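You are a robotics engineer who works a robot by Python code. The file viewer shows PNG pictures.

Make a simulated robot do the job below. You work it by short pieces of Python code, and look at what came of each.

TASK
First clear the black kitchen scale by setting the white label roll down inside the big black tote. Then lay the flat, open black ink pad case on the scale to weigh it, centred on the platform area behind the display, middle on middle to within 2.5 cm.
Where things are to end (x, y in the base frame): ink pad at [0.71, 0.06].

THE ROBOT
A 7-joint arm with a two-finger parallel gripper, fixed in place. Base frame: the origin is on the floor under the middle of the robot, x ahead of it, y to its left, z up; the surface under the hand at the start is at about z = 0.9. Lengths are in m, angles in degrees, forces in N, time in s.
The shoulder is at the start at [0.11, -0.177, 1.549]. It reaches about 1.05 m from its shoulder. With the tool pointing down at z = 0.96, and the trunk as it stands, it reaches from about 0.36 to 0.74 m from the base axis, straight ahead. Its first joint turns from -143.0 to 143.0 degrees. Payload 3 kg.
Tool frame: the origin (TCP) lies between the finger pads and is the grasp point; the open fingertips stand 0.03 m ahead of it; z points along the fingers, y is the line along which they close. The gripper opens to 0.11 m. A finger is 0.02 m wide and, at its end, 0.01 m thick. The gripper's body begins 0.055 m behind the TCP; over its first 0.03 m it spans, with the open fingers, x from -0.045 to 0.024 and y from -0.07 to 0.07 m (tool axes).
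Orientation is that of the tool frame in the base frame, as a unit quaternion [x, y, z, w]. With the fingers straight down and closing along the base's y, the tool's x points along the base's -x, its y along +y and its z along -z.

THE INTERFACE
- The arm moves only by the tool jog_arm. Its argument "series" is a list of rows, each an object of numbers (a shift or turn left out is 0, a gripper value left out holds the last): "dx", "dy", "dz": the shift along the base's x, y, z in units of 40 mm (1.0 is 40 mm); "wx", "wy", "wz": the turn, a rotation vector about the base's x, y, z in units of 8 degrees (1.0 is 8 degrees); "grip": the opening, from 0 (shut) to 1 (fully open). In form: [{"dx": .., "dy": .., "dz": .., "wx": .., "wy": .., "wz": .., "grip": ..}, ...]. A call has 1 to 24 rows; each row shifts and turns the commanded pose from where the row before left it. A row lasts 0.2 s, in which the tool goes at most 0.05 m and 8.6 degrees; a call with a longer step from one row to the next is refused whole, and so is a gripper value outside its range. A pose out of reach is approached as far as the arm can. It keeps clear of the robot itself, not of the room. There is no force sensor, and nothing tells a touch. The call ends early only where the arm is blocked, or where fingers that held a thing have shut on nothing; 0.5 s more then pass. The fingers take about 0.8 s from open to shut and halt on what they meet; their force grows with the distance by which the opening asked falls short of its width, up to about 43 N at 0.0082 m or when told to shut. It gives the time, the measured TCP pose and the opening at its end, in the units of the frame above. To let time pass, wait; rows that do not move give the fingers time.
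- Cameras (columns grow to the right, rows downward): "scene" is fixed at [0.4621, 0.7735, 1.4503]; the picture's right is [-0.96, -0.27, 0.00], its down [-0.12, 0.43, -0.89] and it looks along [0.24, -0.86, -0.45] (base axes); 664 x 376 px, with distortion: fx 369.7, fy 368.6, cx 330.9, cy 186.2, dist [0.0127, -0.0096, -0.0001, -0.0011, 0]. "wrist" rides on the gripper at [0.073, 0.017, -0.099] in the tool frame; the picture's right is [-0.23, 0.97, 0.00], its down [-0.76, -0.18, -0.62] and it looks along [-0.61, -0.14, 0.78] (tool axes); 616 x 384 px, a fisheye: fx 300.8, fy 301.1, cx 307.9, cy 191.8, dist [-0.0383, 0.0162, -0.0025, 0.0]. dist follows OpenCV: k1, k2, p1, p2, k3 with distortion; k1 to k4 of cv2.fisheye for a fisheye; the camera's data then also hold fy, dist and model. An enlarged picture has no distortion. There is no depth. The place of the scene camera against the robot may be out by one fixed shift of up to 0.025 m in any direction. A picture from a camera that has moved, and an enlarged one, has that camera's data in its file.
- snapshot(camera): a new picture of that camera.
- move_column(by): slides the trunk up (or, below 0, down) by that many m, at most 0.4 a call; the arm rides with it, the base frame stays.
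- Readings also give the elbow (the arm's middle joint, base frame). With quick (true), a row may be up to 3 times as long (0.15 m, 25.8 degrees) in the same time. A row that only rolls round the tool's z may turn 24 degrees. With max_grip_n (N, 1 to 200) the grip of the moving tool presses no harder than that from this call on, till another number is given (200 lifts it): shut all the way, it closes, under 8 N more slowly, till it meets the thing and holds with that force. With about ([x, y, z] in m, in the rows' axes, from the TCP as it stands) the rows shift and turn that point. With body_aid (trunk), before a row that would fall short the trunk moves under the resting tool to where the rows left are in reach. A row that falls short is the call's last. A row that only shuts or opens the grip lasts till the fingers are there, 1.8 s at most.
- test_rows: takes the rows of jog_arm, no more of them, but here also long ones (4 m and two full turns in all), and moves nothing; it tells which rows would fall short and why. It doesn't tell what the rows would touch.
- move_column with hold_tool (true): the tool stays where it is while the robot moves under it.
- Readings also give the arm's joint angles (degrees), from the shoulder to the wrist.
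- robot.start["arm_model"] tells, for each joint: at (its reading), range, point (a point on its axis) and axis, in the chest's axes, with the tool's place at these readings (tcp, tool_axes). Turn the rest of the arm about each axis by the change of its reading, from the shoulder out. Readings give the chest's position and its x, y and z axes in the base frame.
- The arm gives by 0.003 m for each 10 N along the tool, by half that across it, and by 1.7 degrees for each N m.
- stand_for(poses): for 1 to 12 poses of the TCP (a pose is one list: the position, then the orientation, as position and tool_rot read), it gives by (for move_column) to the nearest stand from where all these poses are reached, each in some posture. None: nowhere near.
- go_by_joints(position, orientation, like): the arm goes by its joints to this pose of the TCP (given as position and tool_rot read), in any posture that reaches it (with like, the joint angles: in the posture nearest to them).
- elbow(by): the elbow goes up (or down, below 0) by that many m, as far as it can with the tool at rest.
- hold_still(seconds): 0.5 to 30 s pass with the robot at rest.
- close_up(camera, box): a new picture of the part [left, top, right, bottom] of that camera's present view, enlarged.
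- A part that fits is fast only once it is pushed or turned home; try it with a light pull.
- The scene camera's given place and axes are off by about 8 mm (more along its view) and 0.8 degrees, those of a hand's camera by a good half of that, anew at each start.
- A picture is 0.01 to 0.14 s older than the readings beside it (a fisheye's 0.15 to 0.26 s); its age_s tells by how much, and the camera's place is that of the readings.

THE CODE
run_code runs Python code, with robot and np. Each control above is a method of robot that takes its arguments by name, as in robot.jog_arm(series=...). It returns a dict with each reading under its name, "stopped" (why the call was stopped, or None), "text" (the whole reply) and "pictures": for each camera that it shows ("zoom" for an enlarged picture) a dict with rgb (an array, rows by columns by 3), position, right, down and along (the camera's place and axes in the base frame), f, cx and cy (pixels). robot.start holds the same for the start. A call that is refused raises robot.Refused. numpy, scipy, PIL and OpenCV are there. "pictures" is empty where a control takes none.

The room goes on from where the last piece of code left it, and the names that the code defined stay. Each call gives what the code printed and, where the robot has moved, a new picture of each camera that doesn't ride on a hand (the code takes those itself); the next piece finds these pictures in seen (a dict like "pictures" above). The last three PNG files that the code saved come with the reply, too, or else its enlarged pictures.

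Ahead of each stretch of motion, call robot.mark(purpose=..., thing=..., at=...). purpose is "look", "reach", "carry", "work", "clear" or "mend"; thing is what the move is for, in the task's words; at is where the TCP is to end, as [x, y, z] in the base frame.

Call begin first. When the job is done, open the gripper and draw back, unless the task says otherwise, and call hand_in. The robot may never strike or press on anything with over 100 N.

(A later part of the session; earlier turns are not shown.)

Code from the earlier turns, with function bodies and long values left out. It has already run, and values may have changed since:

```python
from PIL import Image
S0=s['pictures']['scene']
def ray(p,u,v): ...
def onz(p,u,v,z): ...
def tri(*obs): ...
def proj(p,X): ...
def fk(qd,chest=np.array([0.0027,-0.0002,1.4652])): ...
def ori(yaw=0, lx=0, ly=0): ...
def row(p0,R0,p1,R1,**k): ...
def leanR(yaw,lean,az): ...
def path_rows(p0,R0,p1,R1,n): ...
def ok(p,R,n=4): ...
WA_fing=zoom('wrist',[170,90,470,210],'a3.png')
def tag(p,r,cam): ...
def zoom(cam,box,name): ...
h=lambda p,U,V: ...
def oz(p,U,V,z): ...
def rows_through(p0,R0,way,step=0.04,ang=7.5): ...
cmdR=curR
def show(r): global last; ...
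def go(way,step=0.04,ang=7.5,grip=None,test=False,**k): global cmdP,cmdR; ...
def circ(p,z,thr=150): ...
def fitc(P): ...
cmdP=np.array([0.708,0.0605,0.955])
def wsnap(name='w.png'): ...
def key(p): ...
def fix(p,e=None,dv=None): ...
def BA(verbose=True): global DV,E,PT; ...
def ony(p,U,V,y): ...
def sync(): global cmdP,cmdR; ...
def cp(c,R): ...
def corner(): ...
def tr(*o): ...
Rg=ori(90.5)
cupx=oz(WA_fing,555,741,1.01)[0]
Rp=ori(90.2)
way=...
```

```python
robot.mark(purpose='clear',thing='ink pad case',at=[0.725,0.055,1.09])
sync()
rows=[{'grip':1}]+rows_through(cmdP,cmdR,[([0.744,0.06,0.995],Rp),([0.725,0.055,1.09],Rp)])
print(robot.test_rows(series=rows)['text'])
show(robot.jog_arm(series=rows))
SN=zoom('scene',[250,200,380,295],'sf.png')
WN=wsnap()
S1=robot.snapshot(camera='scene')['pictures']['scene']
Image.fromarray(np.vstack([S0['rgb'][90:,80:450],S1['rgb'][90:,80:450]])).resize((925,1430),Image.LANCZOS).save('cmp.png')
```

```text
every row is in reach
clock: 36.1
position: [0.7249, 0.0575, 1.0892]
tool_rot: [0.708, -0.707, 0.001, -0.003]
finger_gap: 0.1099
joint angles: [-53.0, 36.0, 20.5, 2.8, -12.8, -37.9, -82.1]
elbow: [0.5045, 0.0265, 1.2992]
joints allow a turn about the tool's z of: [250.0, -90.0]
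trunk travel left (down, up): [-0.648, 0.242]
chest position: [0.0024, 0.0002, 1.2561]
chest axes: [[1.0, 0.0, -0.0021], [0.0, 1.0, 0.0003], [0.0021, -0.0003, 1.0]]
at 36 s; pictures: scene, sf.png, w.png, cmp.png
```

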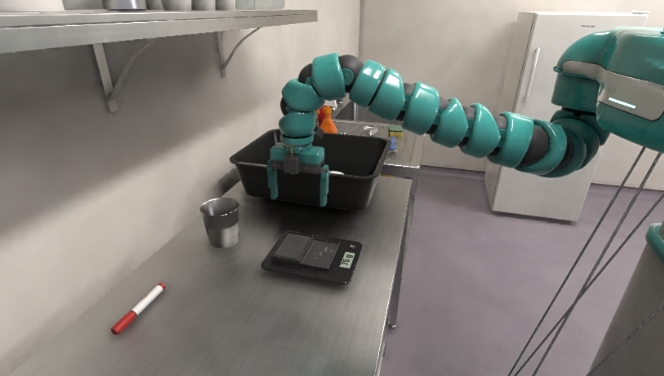

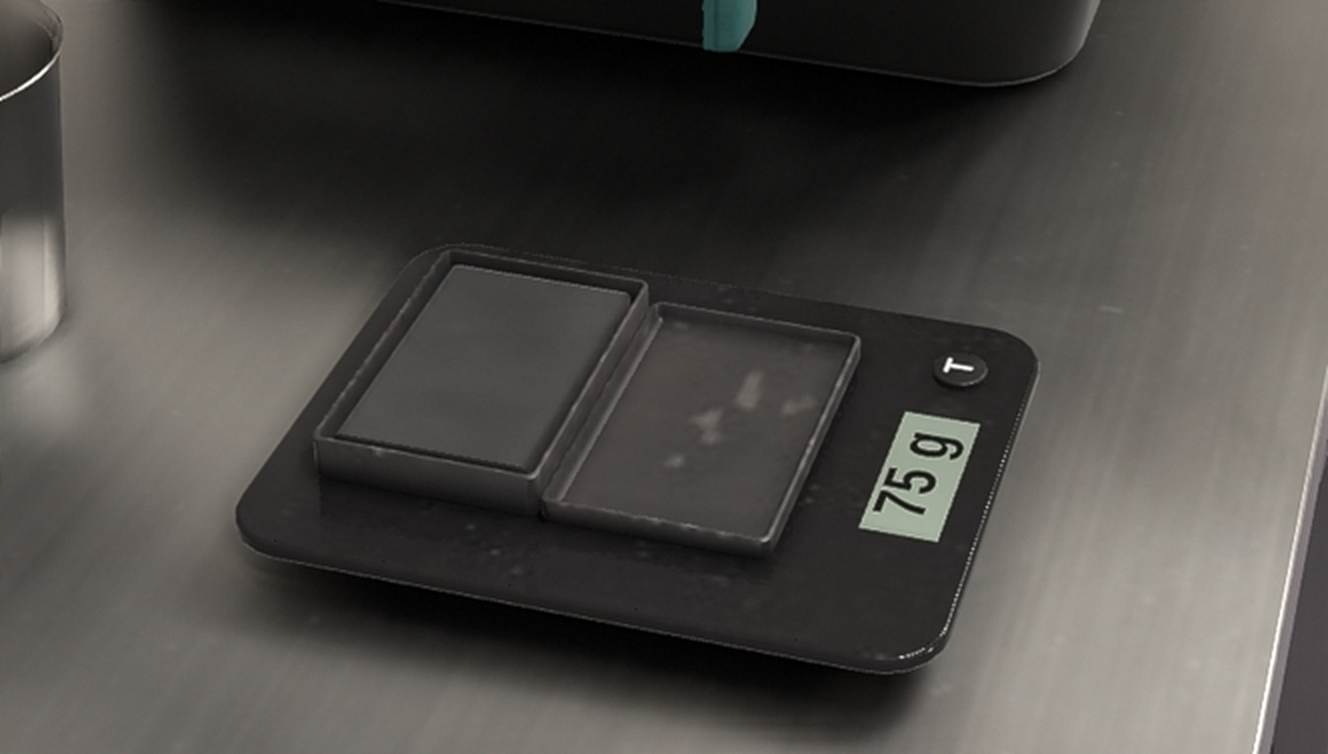

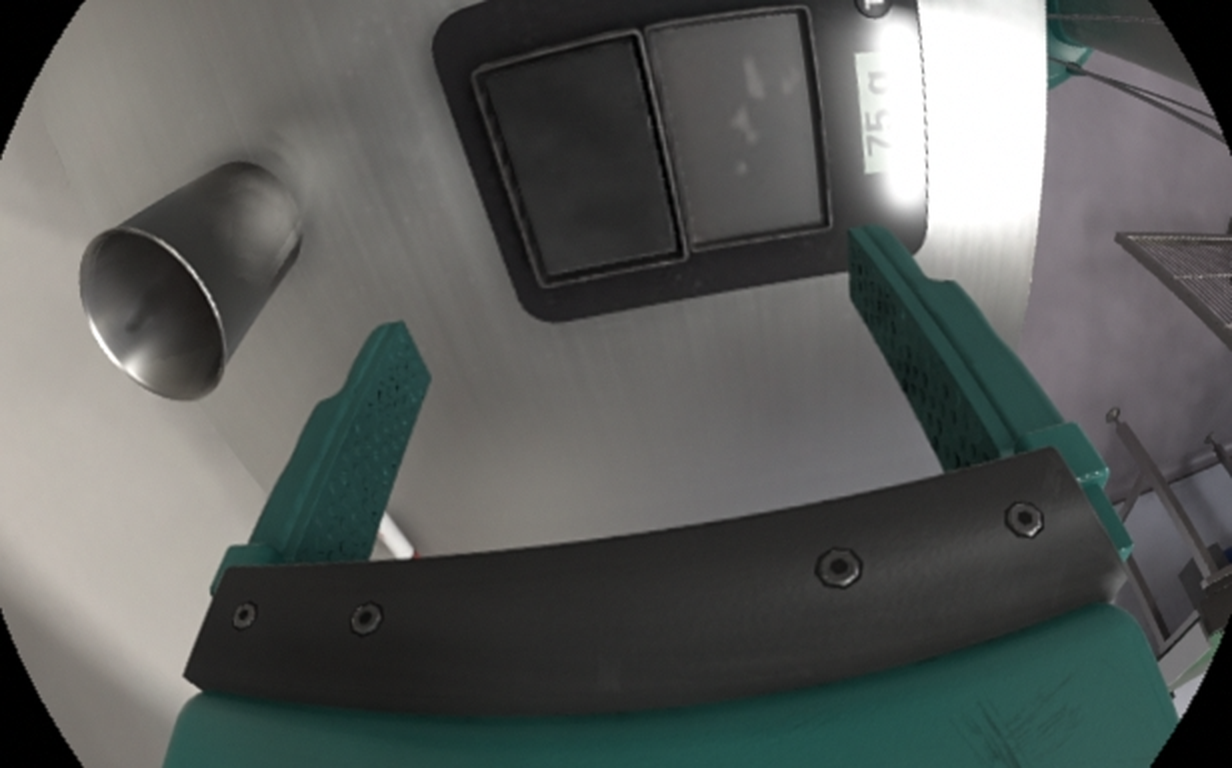

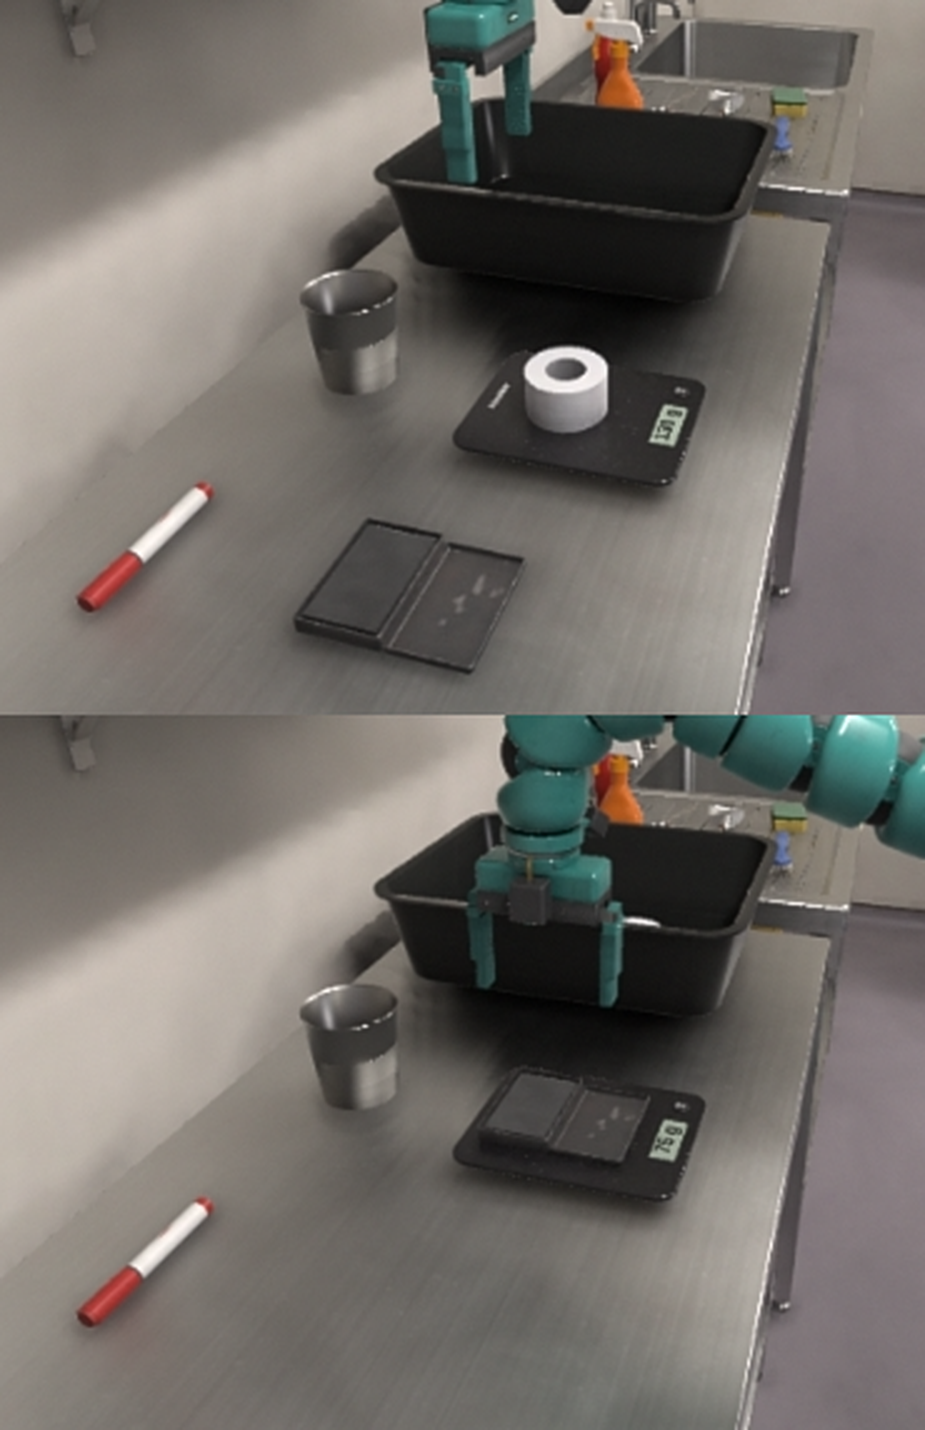

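```python
for p,c in ((SN,[(447,250,.934),(314,435,.934),(860,336,.9268),(768,542,.9268)]),(WN,[(474,73,.934),(544,288,.934),(808,6,.9268),(831,227,.9268)])):
    m=np.mean([oz(p,*t) for t in c],0);print(m,np.linalg.norm(m[:2]-[0.71,0.06]))
```

```text
[0.7073 0.0604 0.9304] 0.00271242292715497
[0.7038 0.0597 0.9304] 0.006209279678179285
at 36 s; pictures: none, as the robot has not moved
```

Request:
hand_in()

```text
Handed in.
```

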